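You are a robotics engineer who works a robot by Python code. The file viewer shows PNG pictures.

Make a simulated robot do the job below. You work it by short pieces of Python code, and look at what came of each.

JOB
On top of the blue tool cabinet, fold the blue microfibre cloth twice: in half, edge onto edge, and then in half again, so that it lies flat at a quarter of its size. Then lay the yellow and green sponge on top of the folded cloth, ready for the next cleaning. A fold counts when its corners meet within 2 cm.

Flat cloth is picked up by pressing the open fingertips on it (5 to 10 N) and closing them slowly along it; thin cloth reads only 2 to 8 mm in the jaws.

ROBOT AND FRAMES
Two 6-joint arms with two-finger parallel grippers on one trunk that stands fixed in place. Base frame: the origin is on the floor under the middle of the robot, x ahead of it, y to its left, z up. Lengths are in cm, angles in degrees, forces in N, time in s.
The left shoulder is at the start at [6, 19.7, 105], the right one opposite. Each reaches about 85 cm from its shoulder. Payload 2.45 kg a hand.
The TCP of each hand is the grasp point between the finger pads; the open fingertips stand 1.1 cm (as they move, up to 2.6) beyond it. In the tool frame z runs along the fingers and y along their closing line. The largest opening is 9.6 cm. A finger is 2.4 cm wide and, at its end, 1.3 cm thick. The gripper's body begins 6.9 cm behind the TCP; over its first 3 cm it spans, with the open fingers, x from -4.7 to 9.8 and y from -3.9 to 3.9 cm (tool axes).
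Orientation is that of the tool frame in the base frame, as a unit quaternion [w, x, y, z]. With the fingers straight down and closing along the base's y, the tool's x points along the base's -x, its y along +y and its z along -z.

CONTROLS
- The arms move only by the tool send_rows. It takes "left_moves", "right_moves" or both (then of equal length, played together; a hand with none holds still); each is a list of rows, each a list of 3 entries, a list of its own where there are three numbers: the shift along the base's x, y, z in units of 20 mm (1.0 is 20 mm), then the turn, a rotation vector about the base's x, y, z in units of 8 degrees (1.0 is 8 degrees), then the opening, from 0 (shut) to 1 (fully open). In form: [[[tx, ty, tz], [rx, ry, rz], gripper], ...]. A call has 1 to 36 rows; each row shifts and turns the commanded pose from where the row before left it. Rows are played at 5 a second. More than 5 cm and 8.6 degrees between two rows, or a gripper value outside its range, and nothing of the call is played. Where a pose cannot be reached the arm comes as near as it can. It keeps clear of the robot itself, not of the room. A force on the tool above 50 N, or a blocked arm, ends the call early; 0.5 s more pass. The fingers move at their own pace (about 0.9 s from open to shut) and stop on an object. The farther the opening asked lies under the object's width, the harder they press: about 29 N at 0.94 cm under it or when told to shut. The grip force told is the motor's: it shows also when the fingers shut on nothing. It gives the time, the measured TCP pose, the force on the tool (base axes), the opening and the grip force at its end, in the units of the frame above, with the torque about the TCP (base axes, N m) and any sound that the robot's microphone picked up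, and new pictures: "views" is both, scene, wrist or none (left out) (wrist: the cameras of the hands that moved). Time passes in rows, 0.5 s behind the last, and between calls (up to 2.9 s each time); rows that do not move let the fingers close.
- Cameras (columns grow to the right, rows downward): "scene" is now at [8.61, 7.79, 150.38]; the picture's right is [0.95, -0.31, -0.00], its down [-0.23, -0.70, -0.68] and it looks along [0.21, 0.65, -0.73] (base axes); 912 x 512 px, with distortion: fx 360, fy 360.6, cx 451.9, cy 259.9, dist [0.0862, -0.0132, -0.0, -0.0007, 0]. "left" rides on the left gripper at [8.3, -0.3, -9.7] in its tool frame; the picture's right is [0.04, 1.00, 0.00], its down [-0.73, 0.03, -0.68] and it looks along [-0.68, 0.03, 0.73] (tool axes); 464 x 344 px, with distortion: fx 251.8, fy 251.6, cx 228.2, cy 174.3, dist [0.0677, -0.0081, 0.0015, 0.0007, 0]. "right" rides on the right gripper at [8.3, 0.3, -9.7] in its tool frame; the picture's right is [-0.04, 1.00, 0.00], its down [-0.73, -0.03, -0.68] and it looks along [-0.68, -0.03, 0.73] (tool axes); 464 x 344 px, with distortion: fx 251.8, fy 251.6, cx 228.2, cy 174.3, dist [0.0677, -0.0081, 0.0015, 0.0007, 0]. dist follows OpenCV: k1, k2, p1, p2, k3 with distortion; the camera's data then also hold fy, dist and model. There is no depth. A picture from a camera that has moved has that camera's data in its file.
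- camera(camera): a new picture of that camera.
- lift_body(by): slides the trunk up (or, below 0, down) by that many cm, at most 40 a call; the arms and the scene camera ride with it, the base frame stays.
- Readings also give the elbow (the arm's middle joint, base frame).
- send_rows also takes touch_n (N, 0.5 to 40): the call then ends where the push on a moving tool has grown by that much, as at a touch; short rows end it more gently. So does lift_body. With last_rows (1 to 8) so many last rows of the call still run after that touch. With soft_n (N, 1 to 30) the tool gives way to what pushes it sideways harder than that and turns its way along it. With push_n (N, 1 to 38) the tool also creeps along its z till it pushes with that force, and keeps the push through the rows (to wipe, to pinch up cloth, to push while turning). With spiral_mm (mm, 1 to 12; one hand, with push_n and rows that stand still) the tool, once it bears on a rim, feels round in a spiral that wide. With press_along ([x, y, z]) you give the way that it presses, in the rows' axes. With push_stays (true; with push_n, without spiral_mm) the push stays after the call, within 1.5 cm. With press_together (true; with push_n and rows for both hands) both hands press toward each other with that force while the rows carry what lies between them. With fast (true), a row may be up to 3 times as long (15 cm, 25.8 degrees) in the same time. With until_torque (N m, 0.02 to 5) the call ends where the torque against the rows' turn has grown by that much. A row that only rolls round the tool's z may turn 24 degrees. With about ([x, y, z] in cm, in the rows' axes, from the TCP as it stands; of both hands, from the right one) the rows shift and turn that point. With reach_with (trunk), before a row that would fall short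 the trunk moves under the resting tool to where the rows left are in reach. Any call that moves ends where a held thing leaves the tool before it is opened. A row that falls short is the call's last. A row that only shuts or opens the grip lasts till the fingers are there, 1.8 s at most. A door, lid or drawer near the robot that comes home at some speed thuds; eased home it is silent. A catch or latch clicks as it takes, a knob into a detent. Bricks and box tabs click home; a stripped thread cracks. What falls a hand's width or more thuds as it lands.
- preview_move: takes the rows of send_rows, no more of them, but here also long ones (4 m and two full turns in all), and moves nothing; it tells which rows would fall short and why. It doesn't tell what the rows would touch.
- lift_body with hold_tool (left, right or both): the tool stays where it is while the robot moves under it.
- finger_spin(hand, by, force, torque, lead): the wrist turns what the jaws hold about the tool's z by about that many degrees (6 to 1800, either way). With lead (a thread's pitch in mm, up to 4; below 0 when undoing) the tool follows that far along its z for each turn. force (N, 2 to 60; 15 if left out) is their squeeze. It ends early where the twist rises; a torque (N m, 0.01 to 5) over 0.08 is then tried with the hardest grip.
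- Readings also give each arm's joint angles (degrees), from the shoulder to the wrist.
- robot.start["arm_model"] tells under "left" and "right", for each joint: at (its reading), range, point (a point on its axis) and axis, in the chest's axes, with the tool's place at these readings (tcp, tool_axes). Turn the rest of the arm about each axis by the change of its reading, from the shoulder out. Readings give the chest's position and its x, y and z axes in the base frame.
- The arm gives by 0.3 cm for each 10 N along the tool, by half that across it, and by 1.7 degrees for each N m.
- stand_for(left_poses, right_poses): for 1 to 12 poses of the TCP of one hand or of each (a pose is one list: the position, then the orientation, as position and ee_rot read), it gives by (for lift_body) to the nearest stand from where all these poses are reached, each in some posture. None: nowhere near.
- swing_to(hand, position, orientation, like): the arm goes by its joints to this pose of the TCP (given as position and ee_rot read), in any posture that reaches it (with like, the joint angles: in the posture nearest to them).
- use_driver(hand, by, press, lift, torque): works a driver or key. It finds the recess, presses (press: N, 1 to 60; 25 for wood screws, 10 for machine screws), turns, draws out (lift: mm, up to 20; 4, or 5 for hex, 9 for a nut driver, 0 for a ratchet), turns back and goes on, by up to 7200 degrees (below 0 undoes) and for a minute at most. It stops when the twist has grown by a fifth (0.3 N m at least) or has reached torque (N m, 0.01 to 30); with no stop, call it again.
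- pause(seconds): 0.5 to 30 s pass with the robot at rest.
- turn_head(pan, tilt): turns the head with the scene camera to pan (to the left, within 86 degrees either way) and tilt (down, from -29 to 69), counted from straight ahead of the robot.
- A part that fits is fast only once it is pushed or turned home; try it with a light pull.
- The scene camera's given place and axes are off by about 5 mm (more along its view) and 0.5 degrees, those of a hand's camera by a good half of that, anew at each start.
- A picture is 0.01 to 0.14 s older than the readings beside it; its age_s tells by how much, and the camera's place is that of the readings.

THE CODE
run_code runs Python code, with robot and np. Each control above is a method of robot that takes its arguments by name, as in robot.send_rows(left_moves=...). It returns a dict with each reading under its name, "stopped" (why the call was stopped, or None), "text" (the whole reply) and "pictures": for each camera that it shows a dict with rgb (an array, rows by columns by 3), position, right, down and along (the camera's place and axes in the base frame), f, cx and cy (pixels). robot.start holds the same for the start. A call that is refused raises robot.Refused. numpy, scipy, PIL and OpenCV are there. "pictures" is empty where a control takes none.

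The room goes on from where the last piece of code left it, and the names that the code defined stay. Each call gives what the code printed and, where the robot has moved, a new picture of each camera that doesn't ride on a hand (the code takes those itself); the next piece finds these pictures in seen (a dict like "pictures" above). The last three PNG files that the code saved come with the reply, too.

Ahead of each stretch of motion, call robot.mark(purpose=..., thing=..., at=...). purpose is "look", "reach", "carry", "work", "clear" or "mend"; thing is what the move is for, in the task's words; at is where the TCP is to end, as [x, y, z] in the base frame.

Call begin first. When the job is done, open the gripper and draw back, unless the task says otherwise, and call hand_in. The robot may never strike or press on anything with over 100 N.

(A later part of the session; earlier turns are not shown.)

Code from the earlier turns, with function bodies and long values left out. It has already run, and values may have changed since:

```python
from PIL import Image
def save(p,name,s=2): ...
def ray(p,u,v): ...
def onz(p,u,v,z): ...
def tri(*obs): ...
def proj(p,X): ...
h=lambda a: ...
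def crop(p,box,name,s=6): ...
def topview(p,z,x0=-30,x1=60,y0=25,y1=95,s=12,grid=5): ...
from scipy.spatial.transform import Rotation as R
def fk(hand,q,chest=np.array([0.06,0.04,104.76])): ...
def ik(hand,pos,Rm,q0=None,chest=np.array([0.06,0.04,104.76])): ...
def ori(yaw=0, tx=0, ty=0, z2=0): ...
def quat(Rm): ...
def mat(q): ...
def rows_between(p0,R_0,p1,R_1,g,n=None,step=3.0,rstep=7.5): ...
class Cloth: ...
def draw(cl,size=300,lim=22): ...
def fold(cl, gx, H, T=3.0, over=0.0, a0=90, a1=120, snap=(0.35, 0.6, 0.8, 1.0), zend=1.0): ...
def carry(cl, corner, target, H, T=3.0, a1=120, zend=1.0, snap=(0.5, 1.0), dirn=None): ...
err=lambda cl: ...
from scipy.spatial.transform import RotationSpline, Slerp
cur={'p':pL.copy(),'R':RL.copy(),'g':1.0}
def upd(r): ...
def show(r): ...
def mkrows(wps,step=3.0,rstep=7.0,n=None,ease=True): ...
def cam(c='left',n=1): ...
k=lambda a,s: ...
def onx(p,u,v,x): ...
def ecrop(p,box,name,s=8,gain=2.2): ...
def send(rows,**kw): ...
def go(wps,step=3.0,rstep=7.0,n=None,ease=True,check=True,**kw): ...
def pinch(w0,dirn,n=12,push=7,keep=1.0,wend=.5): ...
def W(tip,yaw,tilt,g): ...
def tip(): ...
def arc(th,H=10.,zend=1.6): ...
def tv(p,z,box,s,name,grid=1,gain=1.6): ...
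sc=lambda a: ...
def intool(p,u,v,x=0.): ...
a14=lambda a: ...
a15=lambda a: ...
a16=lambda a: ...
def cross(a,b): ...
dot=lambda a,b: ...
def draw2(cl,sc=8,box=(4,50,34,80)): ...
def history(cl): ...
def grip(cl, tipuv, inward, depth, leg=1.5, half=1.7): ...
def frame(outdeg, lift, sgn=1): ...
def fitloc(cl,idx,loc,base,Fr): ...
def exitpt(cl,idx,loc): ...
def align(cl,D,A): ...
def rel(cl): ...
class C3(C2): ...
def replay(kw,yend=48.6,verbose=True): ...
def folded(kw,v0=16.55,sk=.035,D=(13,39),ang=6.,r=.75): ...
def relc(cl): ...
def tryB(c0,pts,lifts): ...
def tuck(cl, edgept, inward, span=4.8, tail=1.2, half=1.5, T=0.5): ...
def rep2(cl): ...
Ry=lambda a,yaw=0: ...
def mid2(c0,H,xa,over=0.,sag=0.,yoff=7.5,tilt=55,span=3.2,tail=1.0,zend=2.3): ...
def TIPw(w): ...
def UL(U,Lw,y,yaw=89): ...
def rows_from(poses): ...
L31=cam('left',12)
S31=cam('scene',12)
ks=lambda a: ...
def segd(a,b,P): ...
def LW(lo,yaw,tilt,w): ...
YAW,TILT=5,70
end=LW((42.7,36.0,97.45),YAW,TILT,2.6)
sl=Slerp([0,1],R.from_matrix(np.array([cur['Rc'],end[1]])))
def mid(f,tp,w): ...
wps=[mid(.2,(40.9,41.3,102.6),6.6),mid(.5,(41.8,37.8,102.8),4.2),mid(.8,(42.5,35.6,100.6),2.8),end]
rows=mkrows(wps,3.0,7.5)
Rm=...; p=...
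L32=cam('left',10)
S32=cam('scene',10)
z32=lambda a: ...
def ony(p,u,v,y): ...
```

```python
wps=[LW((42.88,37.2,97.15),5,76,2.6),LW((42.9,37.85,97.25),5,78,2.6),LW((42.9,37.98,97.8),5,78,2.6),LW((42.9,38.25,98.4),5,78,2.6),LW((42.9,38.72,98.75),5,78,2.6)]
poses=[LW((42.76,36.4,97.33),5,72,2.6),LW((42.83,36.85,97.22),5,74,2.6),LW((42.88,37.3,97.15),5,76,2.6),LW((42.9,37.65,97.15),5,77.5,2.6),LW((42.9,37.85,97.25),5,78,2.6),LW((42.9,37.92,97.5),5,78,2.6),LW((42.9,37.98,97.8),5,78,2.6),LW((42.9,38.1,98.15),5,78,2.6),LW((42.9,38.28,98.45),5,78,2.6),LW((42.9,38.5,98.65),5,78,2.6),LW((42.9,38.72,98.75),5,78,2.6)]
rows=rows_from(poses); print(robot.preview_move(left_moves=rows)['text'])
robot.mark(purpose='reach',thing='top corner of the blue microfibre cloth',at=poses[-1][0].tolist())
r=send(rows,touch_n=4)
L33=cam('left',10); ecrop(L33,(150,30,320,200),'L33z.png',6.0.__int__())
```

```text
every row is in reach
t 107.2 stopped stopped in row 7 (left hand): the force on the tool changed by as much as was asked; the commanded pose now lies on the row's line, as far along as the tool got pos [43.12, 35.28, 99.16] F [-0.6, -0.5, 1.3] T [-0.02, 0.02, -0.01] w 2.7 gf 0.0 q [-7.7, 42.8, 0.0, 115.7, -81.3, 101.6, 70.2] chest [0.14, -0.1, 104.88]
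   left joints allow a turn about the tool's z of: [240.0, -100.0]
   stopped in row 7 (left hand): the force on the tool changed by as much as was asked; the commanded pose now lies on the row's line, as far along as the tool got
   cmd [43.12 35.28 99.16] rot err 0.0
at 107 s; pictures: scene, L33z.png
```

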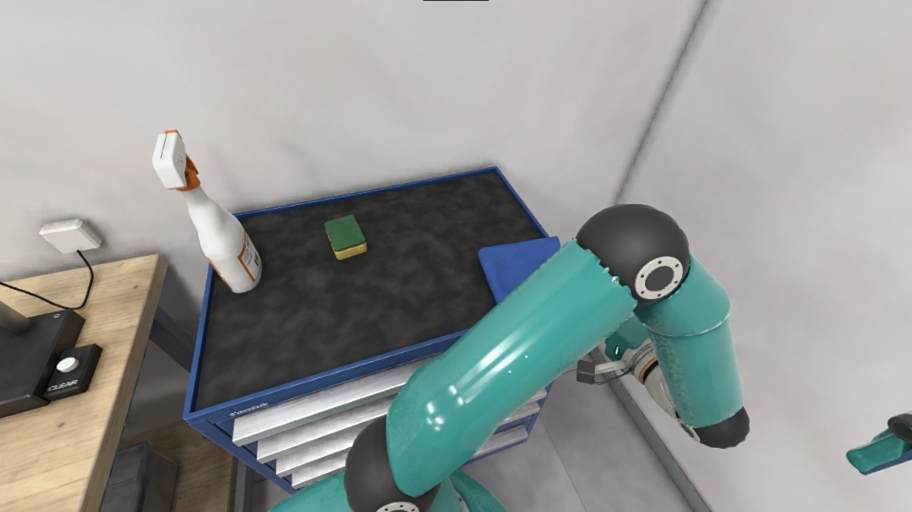

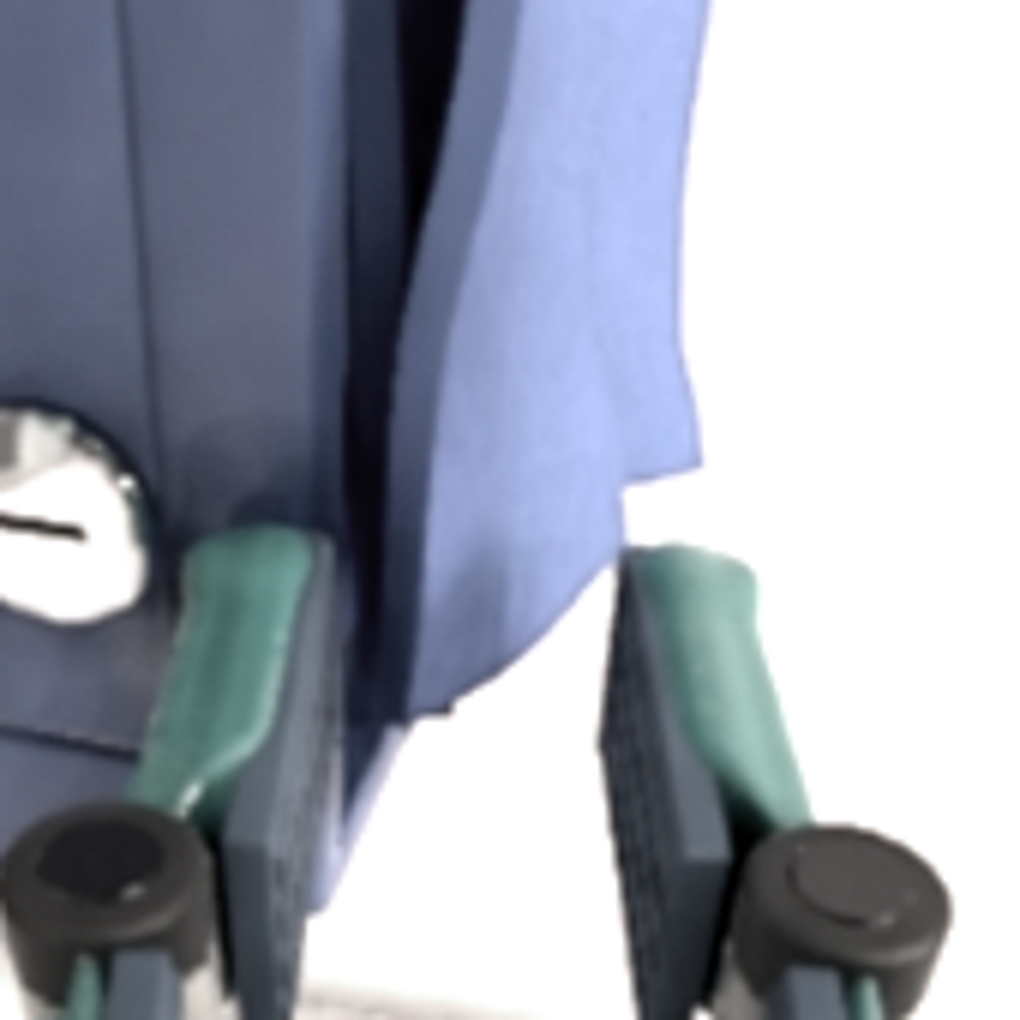

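```python
def lowtip():
    r=cur['r']; Rm=mat(r['left_ee_rot']); w=r['left_width']; return np.array(r['left_position'])+TIPw(w)*Rm[:,2]-w/2*Rm[:,1]
print(lowtip())
poses=[LW(p,5,78,2.6) for p in [(42.92,37.5,97.6),(42.92,37.55,97.95),(42.92,37.7,98.3),(42.92,37.92,98.58),(42.92,38.16,98.72),(42.92,38.38,98.78)]]
rows=rows_from(poses); print(np.round([r_[0] for r_ in rows],2),np.round(rows[0][1],2))
robot.mark(purpose='reach',thing='top corner of the blue microfibre cloth',at=poses[-1][0].tolist())
r=send(rows,touch_n=5); print(lowtip())
L34=cam('left',10); ecrop(L34,(150,30,320,200),'L34z.png',6)
```

```text
[42.94 37.5  97.29]
[[-0.   -0.01  0.12]
 [ 0.    0.02  0.18]
 [ 0.    0.08  0.17]
 [ 0.    0.11  0.14]
 [ 0.    0.12  0.07]
 [ 0.    0.11  0.03]] [0.03 0.   0.03]
t 108.4 stopped stopped in row 3 (left hand): the force on the tool changed by as much as was asked; the commanded pose now lies on the row's line, as far along as the tool got pos [43.09, 35.34, 98.98] F [0.7, -0.8, 0.0] T [-0.02, -0.04, -0.01] w 2.7 gf 0.3 q [-7.7, 43.1, 0.0, 115.2, -81.1, 102.0, 70.1] chest [0.15, -0.08, 104.87]
   left joints allow a turn about the tool's z of: [240.0, -100.0]
   stopped in row 3 (left hand): the force on the tool changed by as much as was asked; the commanded pose now lies on the row's line, as far along as the tool got
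   cmd [43.12 35.28 99.16] rot err 0.4
[42.9  37.56 97.12]
at 108 s; pictures: scene, L34z.png
```

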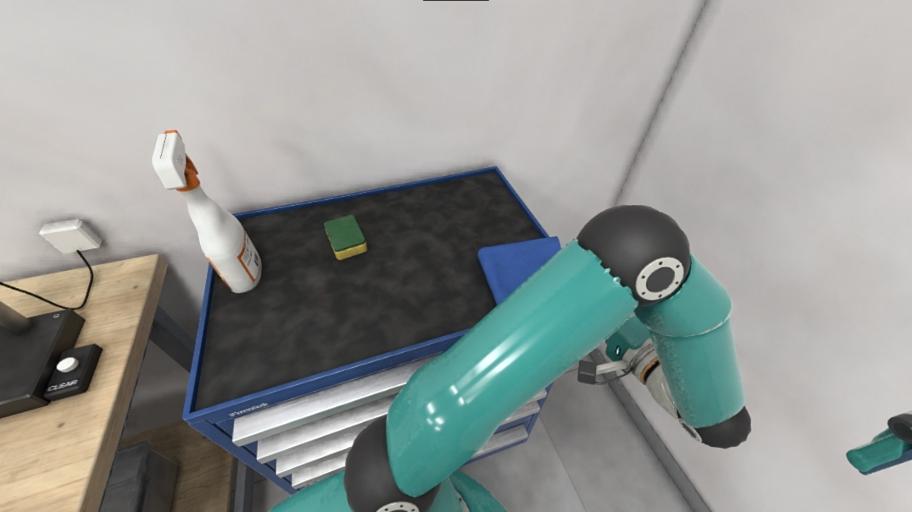

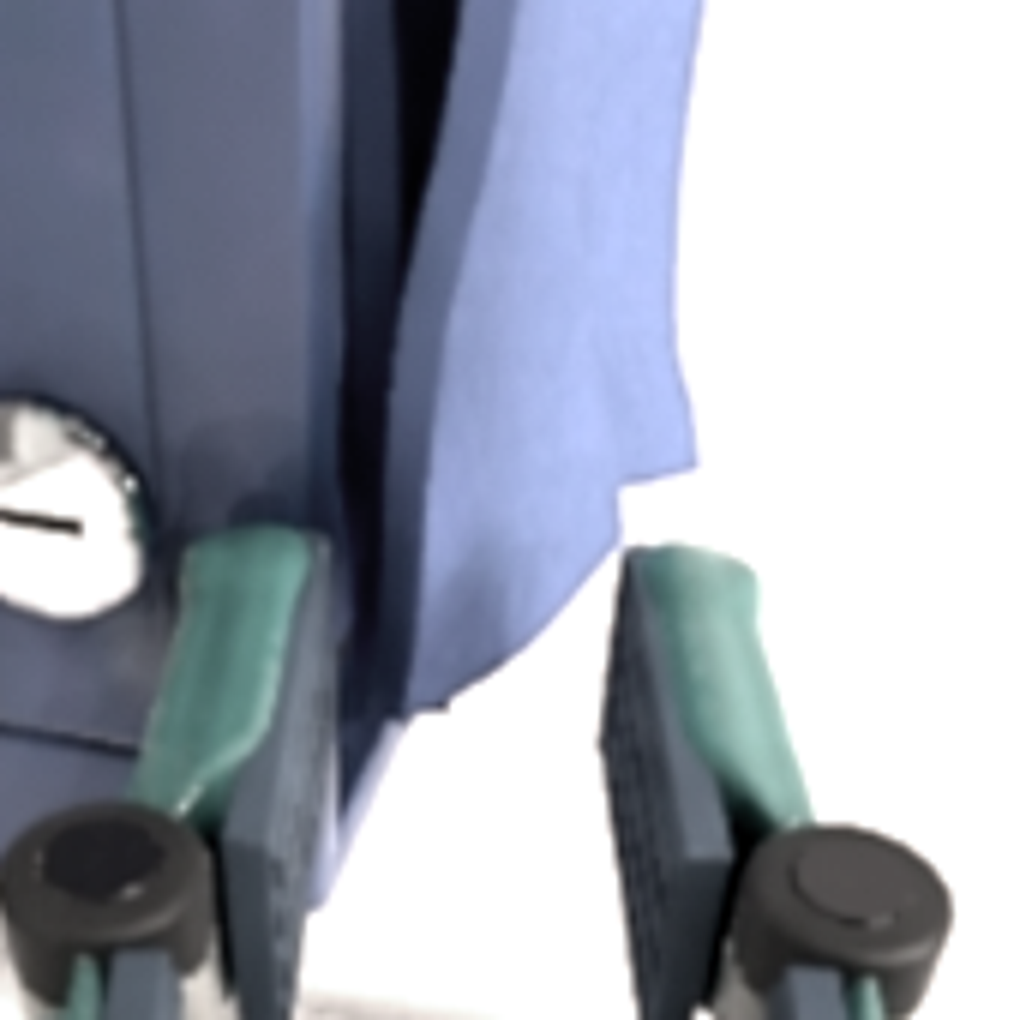

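```python
L34=cam('left',16)
z34=lambda a:(150+(a[0]+.5)/6-.5,30+(a[1]+.5)/6-.5)
r=cur['r']; Rm=mat(r['left_ee_rot']); P=np.array(r['left_position'])
for nm,a in [('Dtop',(408,720)),('Dbot',(375,720))]:
    X,e=tri((L31,*k((343,46),2)),(L34,*z34(a))); print(nm,X,e,'tool',Rm.T@(X-P))
print('up near',intool(L34,*z34((622,550)),1.2)); print('up far',intool(L34,*z34((600,745)),-1.2))
print('low near',intool(L34,*z34((328,540)),1.2)); print('low nose',intool(L34,*z34((270,527)),1.2))
a=L34['rgb'][105:175,175:270].astype(float); a=np.clip((a-10)*3.2,0,255).astype('u1')
Image.fromarray(a).resize((95*12,70*12),Image.BICUBIC).save('L34c.png')
```

```text
Dtop [43.47 37.32 98.18] [np.float64(0.14062173353526844), np.float64(0.14062173353525703)] tool [-0.55 -0.38  2.07]
Dbot [43.56 37.4  97.84] [np.float64(0.15205711603703528), np.float64(0.15205711603703698)] tool [-0.65 -0.7   2.2 ]
up near (array([1.2 , 1.47, 2.08]), array([41.69, 37.56, 99.98]))
up far (array([-1.2 ,  1.53,  2.38]), array([44.05, 38.08, 99.98]))
low near (array([ 1.2 , -1.1 ,  2.08]), array([41.74, 37.03, 97.46]))
low nose (array([ 1.2 , -1.62,  2.27]), array([41.73, 37.1 , 96.91]))
at 108 s; pictures: L34c.png
```

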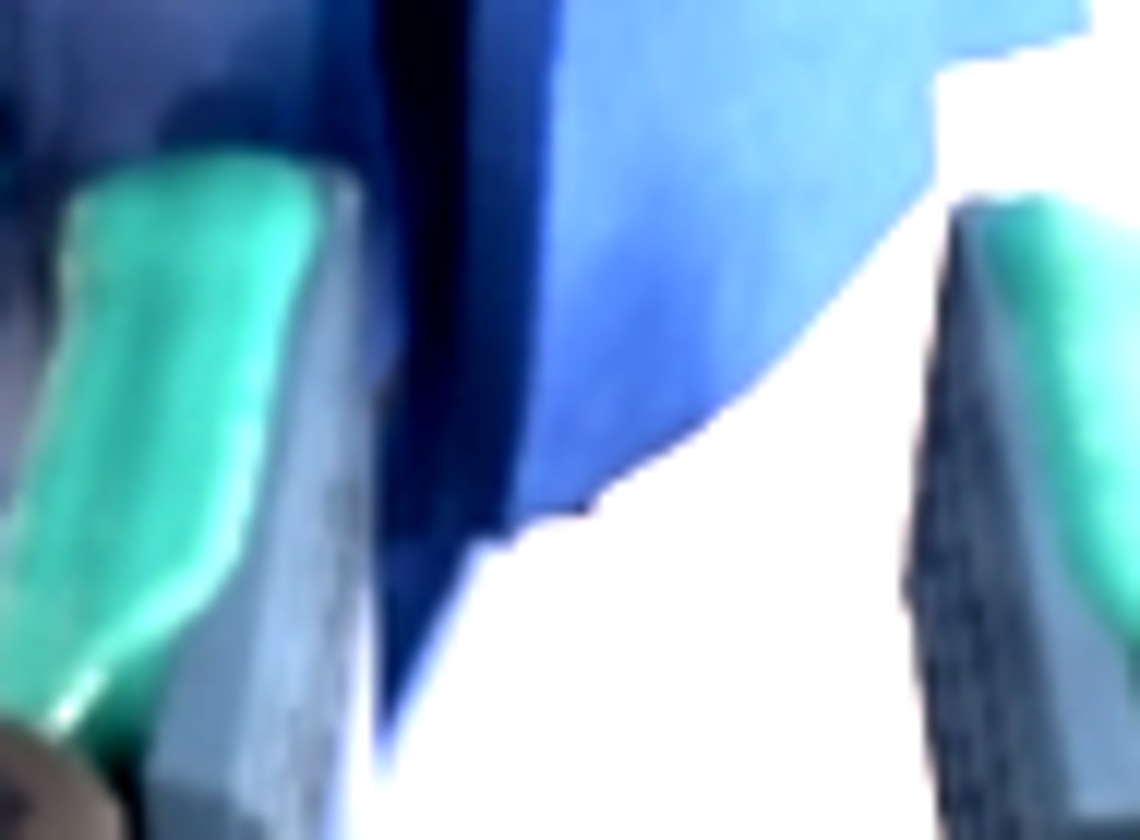

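```python
cur['cmd']=np.array([43.1,35.32,99.07])
d=[(0,-.08,.2),(0,0,.27),(0,.1,.27),(0,.16,.27),(0,.2,.27),(0,.26,.22),(0,.26,.15),(0,.22,.08)]
rows=[[(np.array(x)/2).tolist(),[0,0,0],2.6/9.6] for x in d]
robot.mark(purpose='reach',thing='top corner of the blue microfibre cloth',at=(cur['cmd']+np.sum(d,0)).tolist())
r=send(rows,touch_n=18); print(lowtip())
L35=cam('left',12); ecrop(L35,(150,30,320,200),'L35z.png',6)
```

```text
t 110.4 stopped None pos [43.08, 36.42, 100.8] F [0.7, -0.8, 0.5] T [-0.03, 0.0, 0.02] w 2.7 gf 0.0 q [-7.1, 39.9, 0.0, 115.5, -82.2, 102.2, 67.3] chest [0.15, -0.07, 104.87]
   left joints allow a turn about the tool's z of: [240.0, -100.0]
   cmd [ 43.1   36.44 100.8 ] rot err 0.4
[42.89 38.64 98.94]
at 110 s; pictures: scene, L35z.png
```

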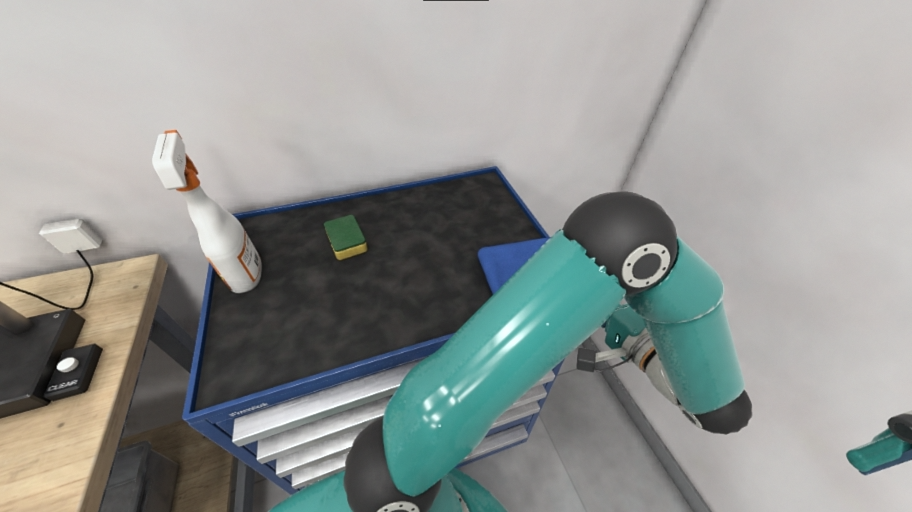

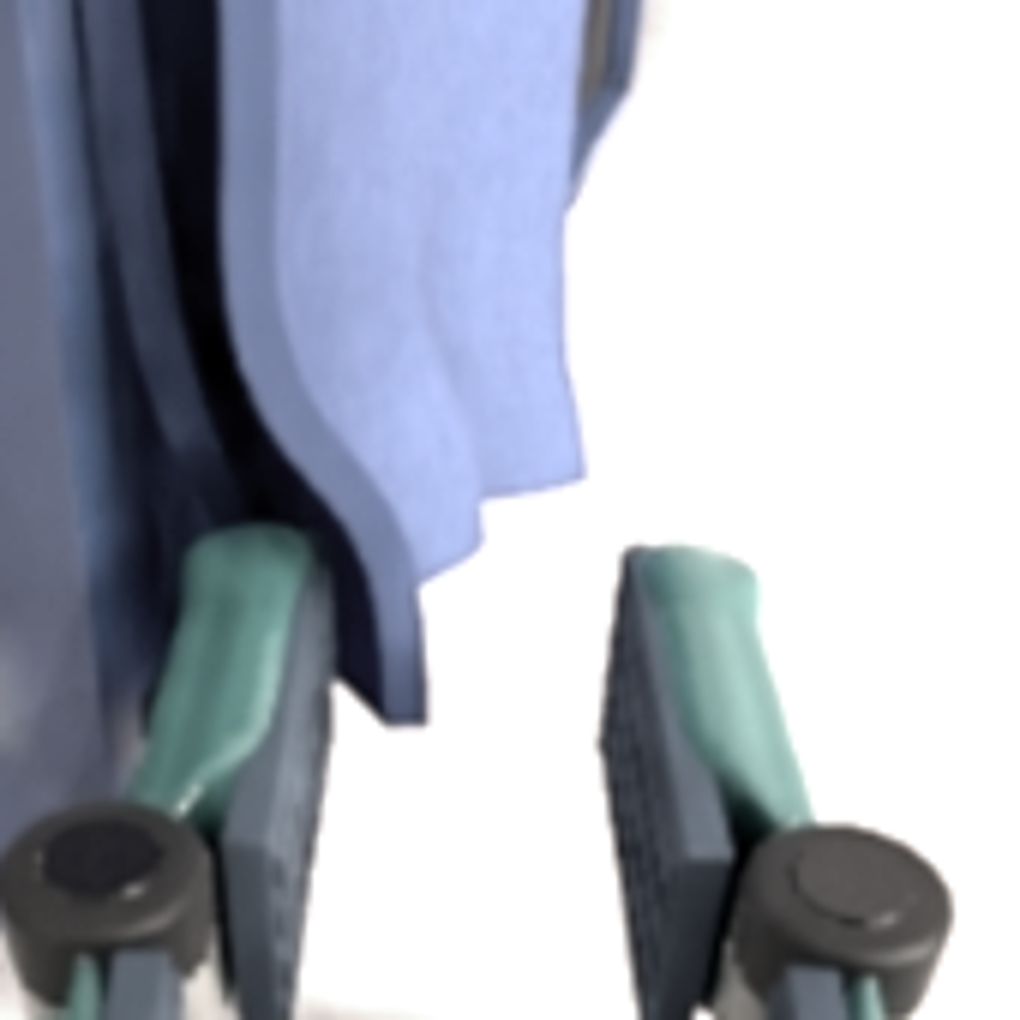

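```python
L35=cam('left',24)
def dark(p,box,name,s=10,g=3.6,o=8):
    a=p['rgb'][box[1]:box[3],box[0]:box[2]].astype(float); a=np.clip((a-o)*g/255,0,1)**.75*255
    Image.fromarray(a.astype('u1')).resize((a.shape[1]*s,a.shape[0]*s),Image.BICUBIC).save(name)
dark(L35,(145,60,250,175),'L35c.png',10,2.6)
save(L35,'L35.png',2)
for x in (0.6,0,-.6,-1.2): print(x,intool(L35,*z34((405,722)),x))
```

```text
0.6 (array([ 0.6 , -0.53,  0.28]), array([ 42.47,  36.53, 100.22]))
0 (array([-0.  , -0.55,  1.07]), array([ 43.  ,  37.35, 100.04]))
-0.6 (array([-0.6 , -0.57,  1.87]), array([43.53, 38.17, 99.85]))
-1.2 (array([-1.2 , -0.59,  2.66]), array([44.06, 38.99, 99.67]))
at 110 s; pictures: L35c.png, L35.png
```

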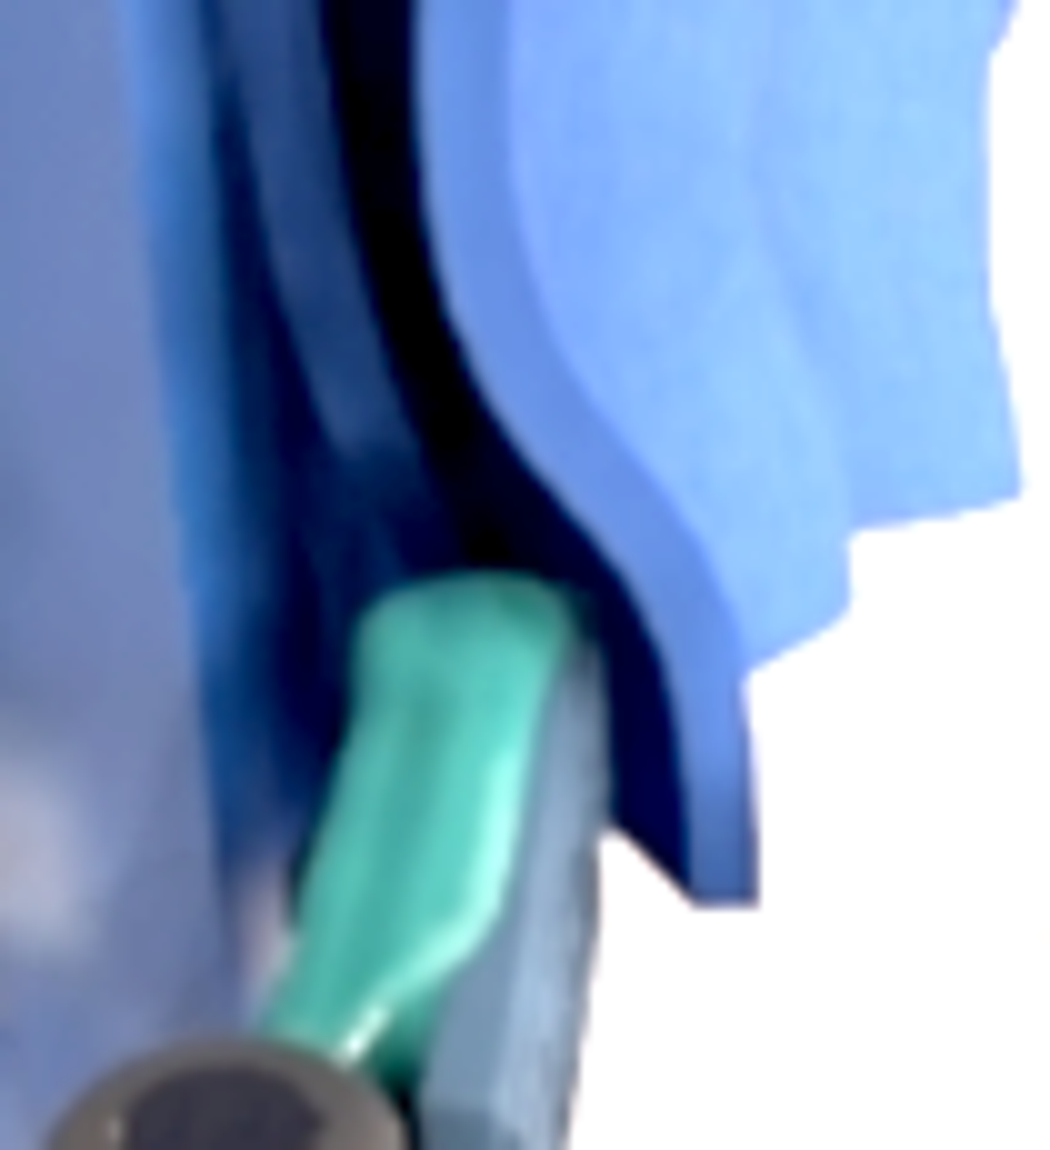

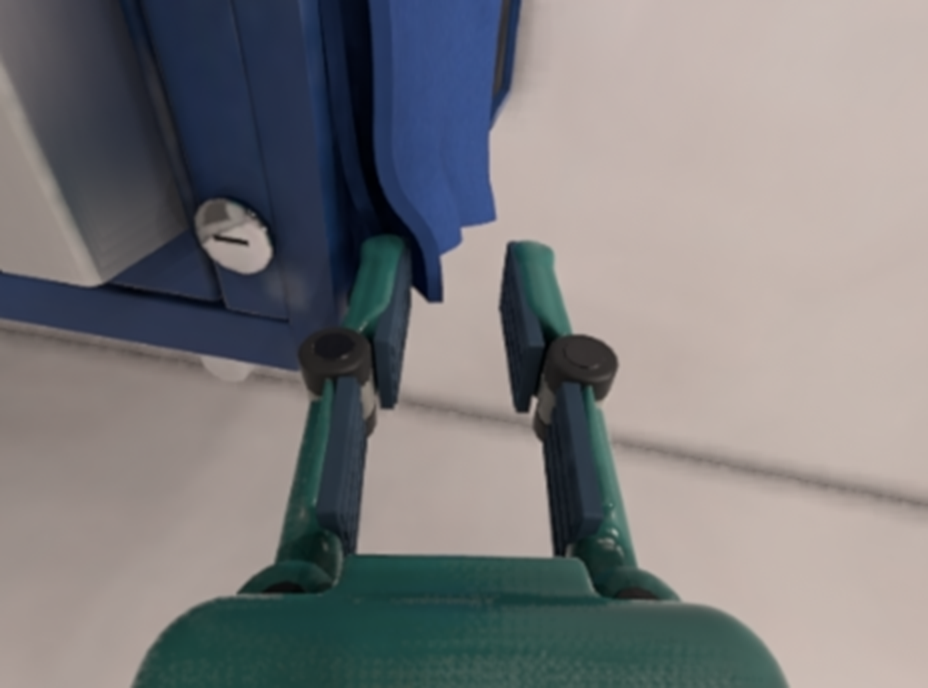

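```python
yt=cur['Rc'][:,1]; n=6; rows=[]
for i in range(n):
    rows.append([(-yt*1.15/n/2).tolist(),[0,0,0],max(0,2.6*(1-(i+1)/n))/9.6])
rows+=[[[0,0,0],[0,0,0],0]]
robot.mark(purpose='reach',thing='top corner of the blue microfibre cloth',at=(cur['cmd']-yt*1.15).tolist())
r=send(rows); print(lowtip())
L36=cam('left',16); ecrop(L36,(150,30,320,200),'L36z.png',6); dark(L36,(160,60,265,175),'L36c.png',10,2.6)
```

```text
t 112.0 stopped None pos [43.11, 36.05, 99.65] F [0.9, -0.1, -0.1] T [0.02, 0.0, 0.03] w 0.35 gf 5.6 q [-6.9, 41.8, 0.0, 115.3, -82.0, 102.0, 68.9] chest [0.17, -0.09, 104.87]
   left joints allow a turn about the tool's z of: [240.0, -100.0]
   cmd [43.12 36.2  99.68] rot err 0.58
[42.88 38.52 98.95]
at 112 s; pictures: scene, L36z.png, L36c.png
```

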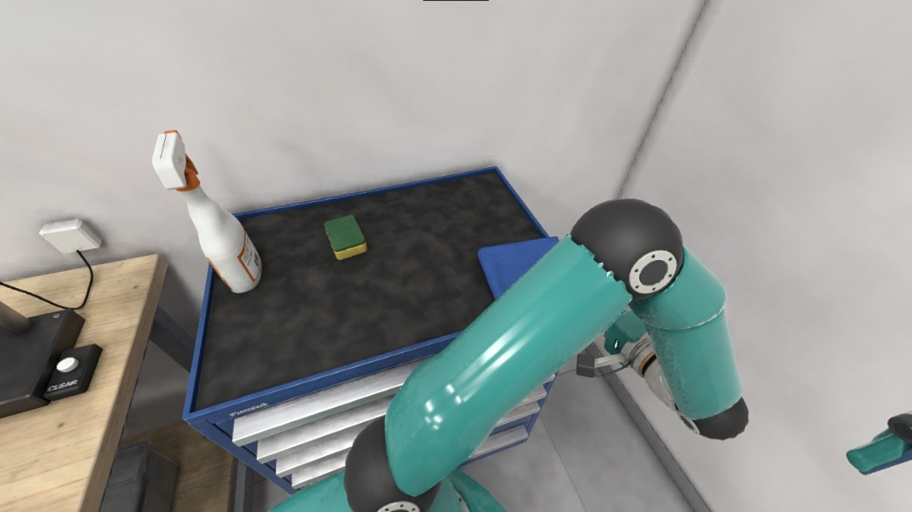

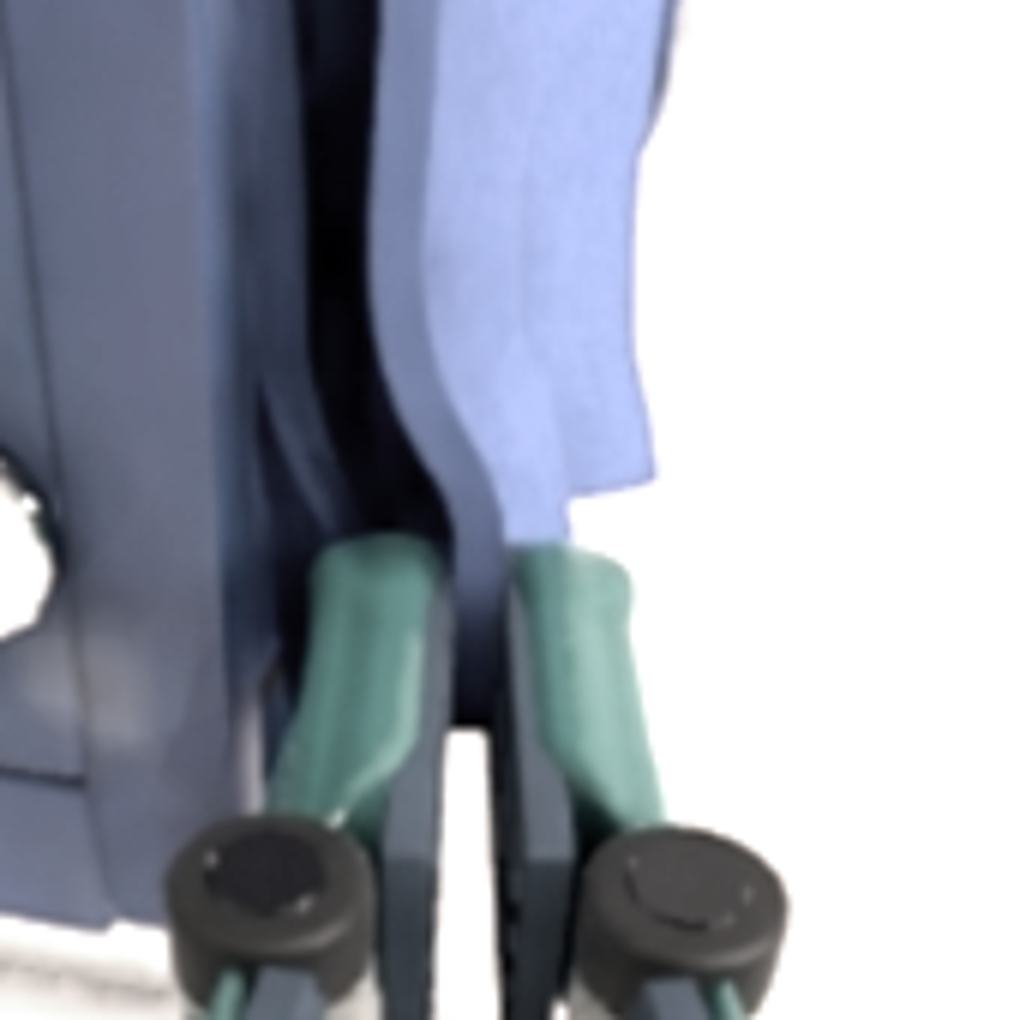

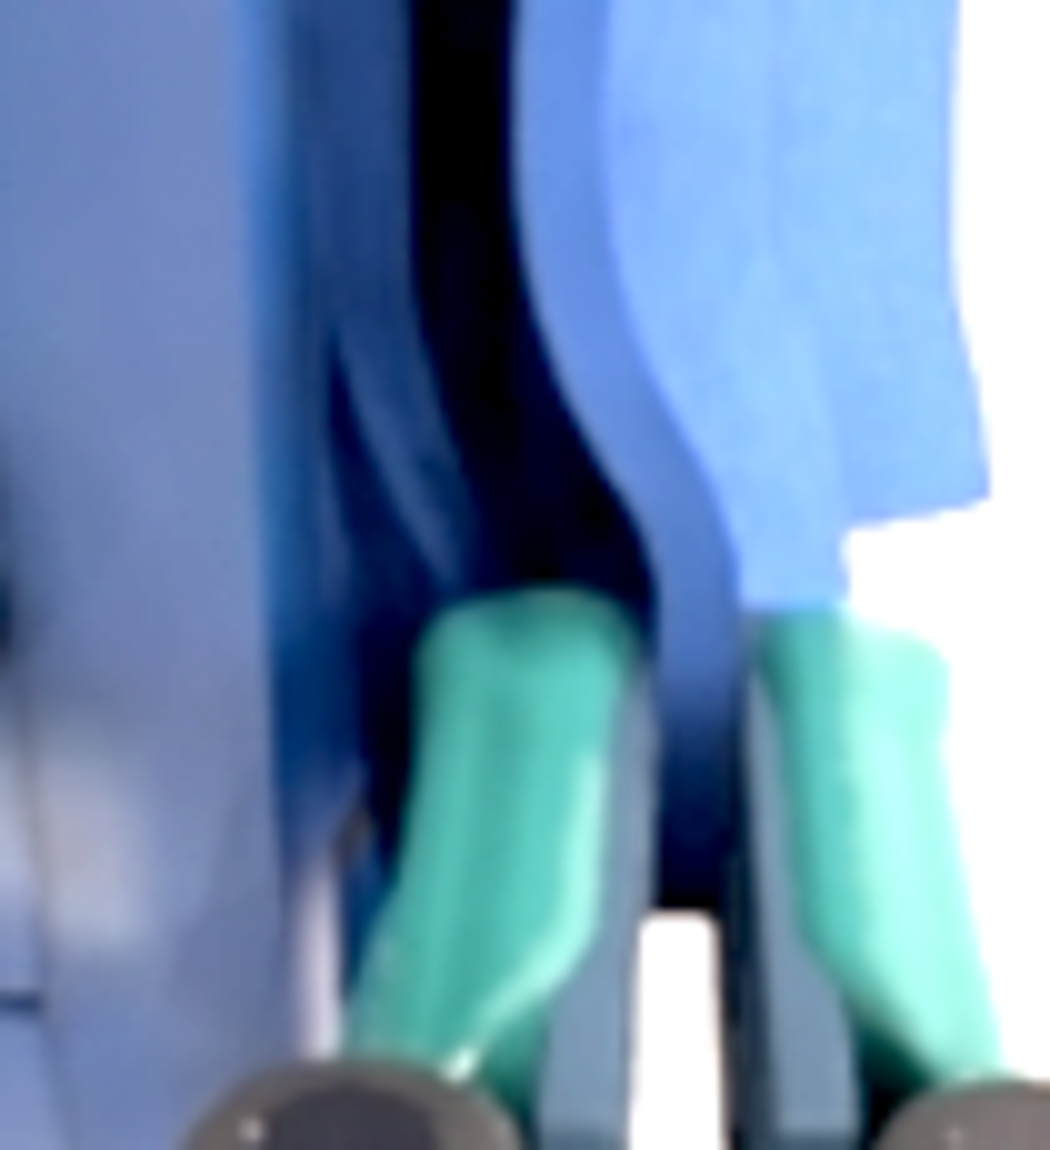

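```python
P=cur['cmd']+2.3*cur['Rc'][:,2]; Rn=ori(0,78,0,8); tgt=P+np.array([1.4,.55,.1])-2.3*Rn[:,2]
robot.mark(purpose='work',thing='blue microfibre cloth: lay the top corner onto the others',at=tgt.tolist())
r=go([(tgt,Rn,0)],n=6); print(lowtip())
L37=cam('left',16); save(L37,'L37.png',2); dark(L37,(160,20,275,175),'L37c.png',8,2.6)
print('Q',tri((L31,*k((310,457),2)),(L36,*z34((655,480)))))
```

```text
t 113.6 stopped None pos [44.51, 36.76, 99.79] F [-0.1, 0.1, 0.8] T [0.0, 0.01, -0.02] w 0.35 gf 4.9 q [-5.6, 43.4, 0.0, 109.5, -81.4, 103.3, 66.1] chest [0.15, -0.08, 104.87]
   left joints allow a turn about the tool's z of: [230.0, -100.0]
   cmd [44.65 36.76 99.77] rot err 0.32
[44.16 39.22 99.08]
Q (array([46.3 , 51.39, 99.97]), [np.float64(0.1924523462295146), np.float64(0.19245234622951182)])
at 114 s; pictures: scene, L37.png, L37c.png
```

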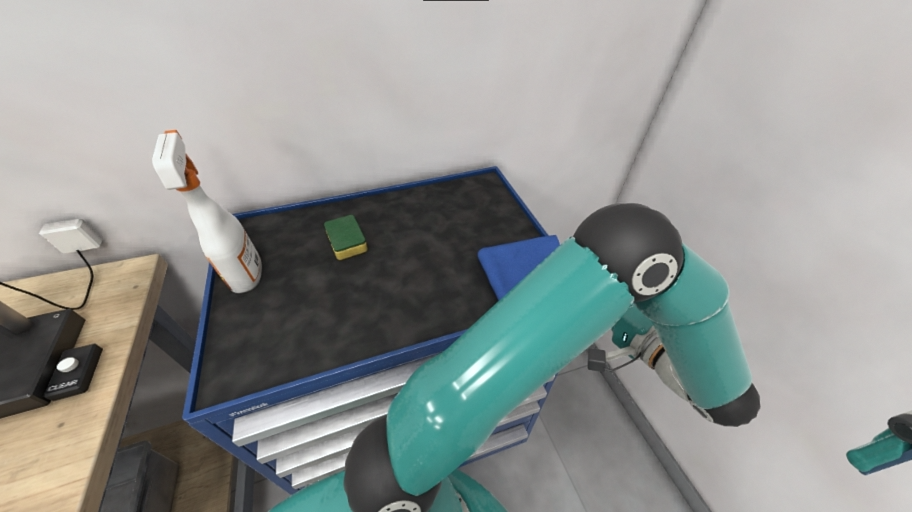

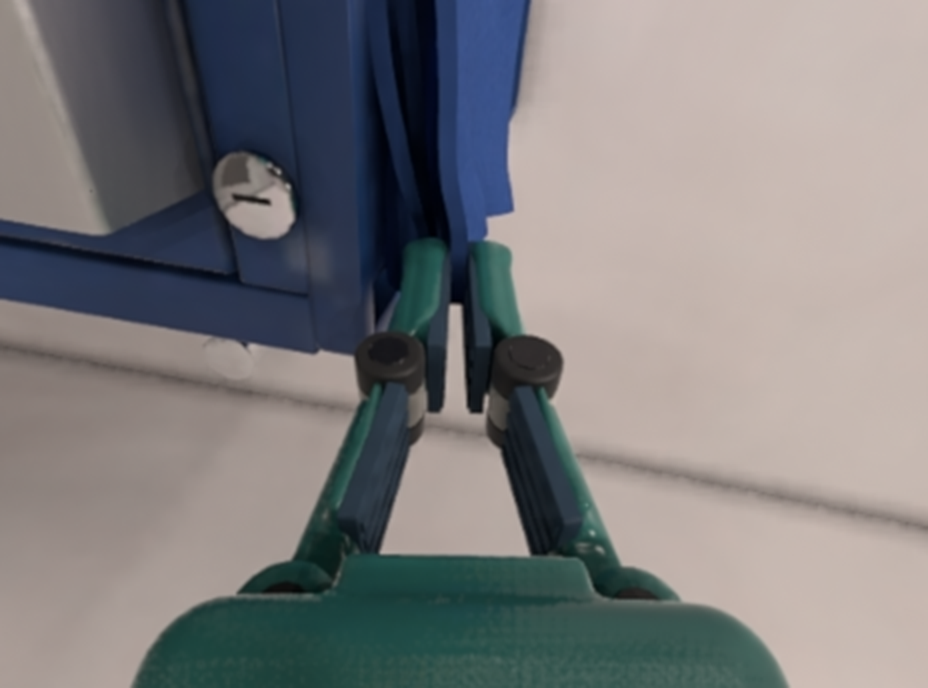

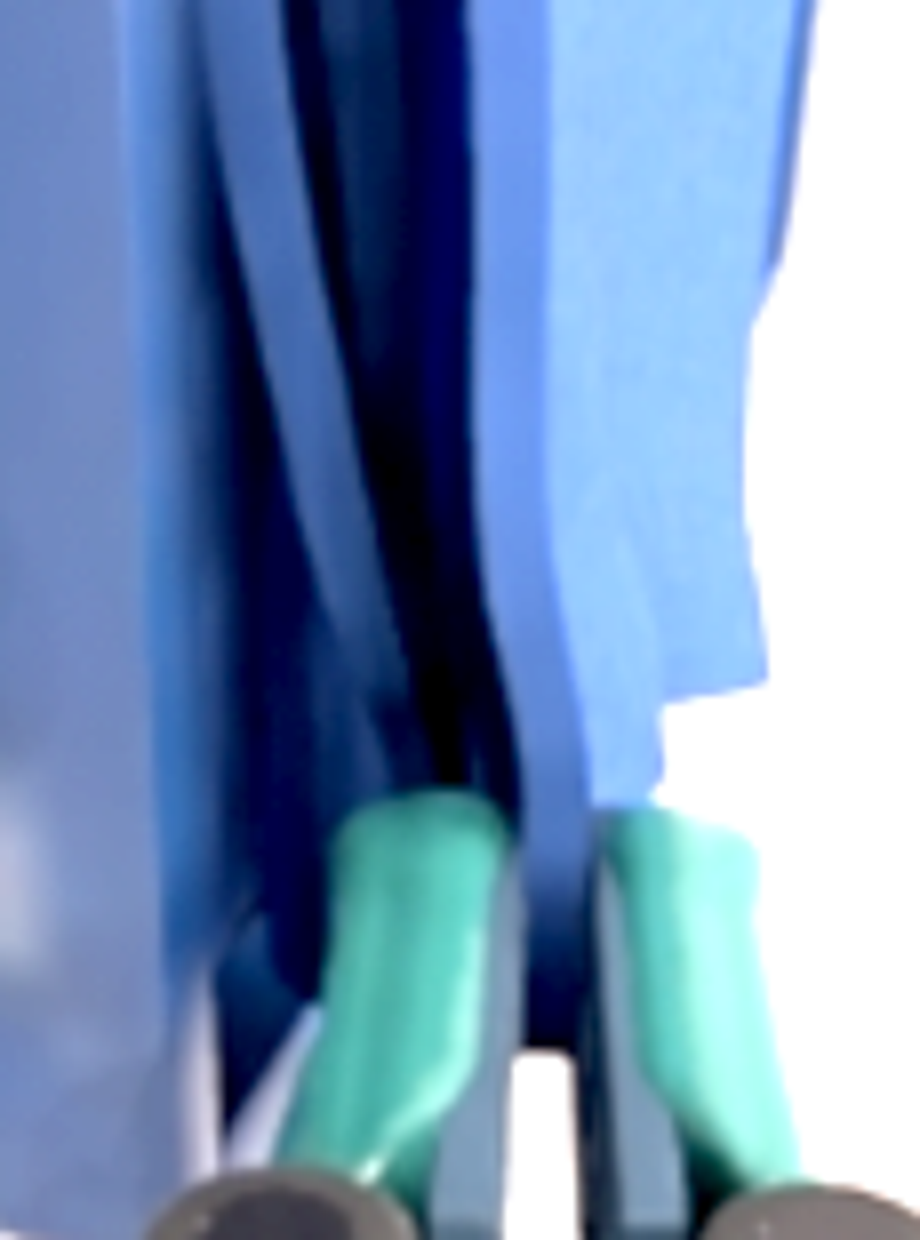

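```python
S37=cam('scene',12)
def pair(ps,box,name,s=8):
    ims=[np.clip((p['rgb'][box[1]:box[3],box[0]:box[2]].astype(float)-15)*1.7,0,255).astype('u1') for p in ps]
    im=Image.fromarray(np.concatenate(ims,1)); im.resize((im.width*s,im.height*s),Image.BICUBIC).save(name)
def edge_left(p,v):
    a=p['rgb'][v].astype(float); b=a[:,2]-a[:,0]; u=np.arange(465,520); t=(b[u]>25); i=u[np.argmax(t)]; return round(i-1+(25-b[i-1])/(b[i]-b[i-1]),1)
def edge_top(p,u):
    a=p['rgb'][:,u].astype(float); b=a[:,2]-a[:,0]; v=np.arange(228,270); t=(b[v]>25); i=v[np.argmax(t)]; return round(i-1+(25-b[i-1])/(b[i]-b[i-1]),1)
for p in (S31,S32,S37): print([edge_left(p,v) for v in (255,265,275,285,292)],[edge_top(p,u) for u in (490,505,520,530)])
pair([S32,S37],(470,225,570,310),'S37c.png',6)
```

```text
[np.float64(476.9), np.float64(480.3), np.float64(484.4), np.float64(488.0), np.float64(491.1)] [np.float64(245.3), np.float64(242.9), np.float64(240.8), np.float64(239.1)]
[np.float64(476.7), np.float64(480.1), np.float64(484.2), np.float64(487.9), np.float64(490.9)] [np.float64(245.1), np.float64(242.8), np.float64(240.7), np.float64(238.9)]
[np.float64(476.6), np.float64(480.5), np.float64(485.6), np.float64(489.8), np.float64(493.5)] [np.float64(245.5), np.float64(242.6), np.float64(239.8), np.float64(237.7)]
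at 114 s; pictures: S37c.png
```

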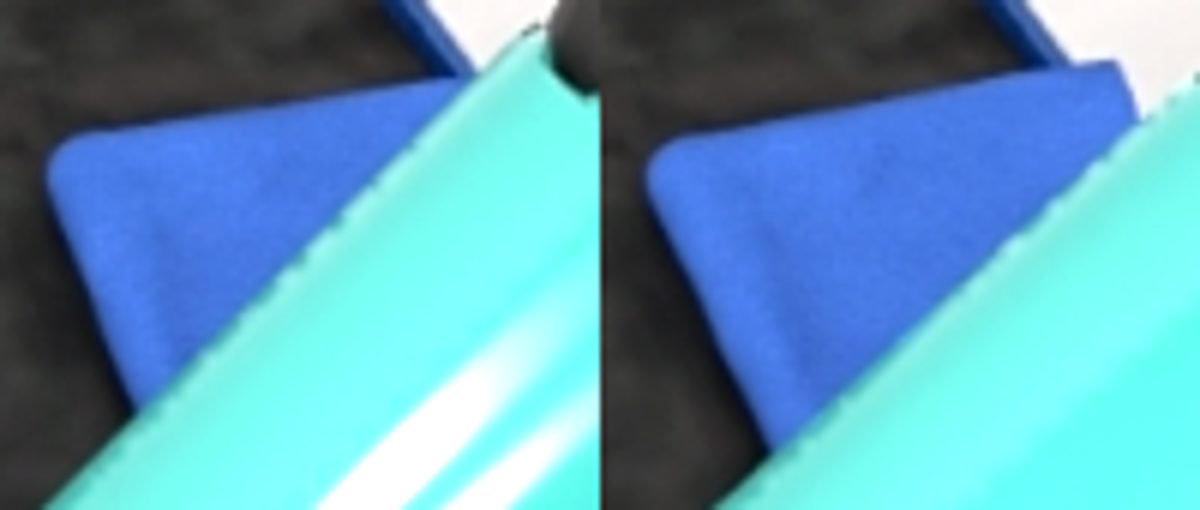

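```python
lo=cur['cmd']+TIPw(.35)*cur['Rc'][:,2]-.175*cur['Rc'][:,1]; print(lo)
seq=[((0,0,0),.8),((0,0,-.05),1.4),((0,0,-.1),2.0),((0,-.1,-.15),2.4),((.03,-.4,-.2),2.6),((.08,-.8,-.2),2.6),((.12,-1.3,-.2),2.6),((.18,-1.9,-.15),2.6),((.22,-2.6,0),2.6),((.25,-3.2,.3),2.6)]
poses=[LW(lo+np.array(d),8,78,w) for d,w in seq]; rows=rows_from(poses)
robot.mark(purpose='clear',thing='blue microfibre cloth',at=poses[-1][0].tolist())
r=send(rows); print(lowtip())
L38=cam('left',16); S38=cam('scene',12); save(L38,'L38.png',2); dark(L38,(170,20,295,175),'L38c.png',8,2.6)
print([edge_left(S38,v) for v in (255,265,275,285,292)],[edge_top(S38,u) for u in (490,505,520,530)])
```

```text
[44.3  39.21 99.06]
t 116.2 stopped None pos [44.92, 33.83, 101.28] F [-0.6, 0.4, 0.2] T [0.0, 0.06, 0.0] w 2.61 gf 0.0 q [-9.9, 43.7, 0.0, 107.5, -77.9, 105.6, 64.6] chest [0.15, -0.08, 104.87]
   left joints allow a turn about the tool's z of: [230.0, -100.0]
   cmd [ 44.87  33.79 101.17] rot err 0.24
[44.6  36.06 99.47]
[np.float64(476.4), np.float64(480.3), np.float64(485.3), np.float64(489.7), np.float64(493.3)] [np.float64(245.6), np.float64(242.7), np.float64(239.8), np.float64(237.7)]
at 116 s; pictures: scene, L38.png, L38c.png
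```

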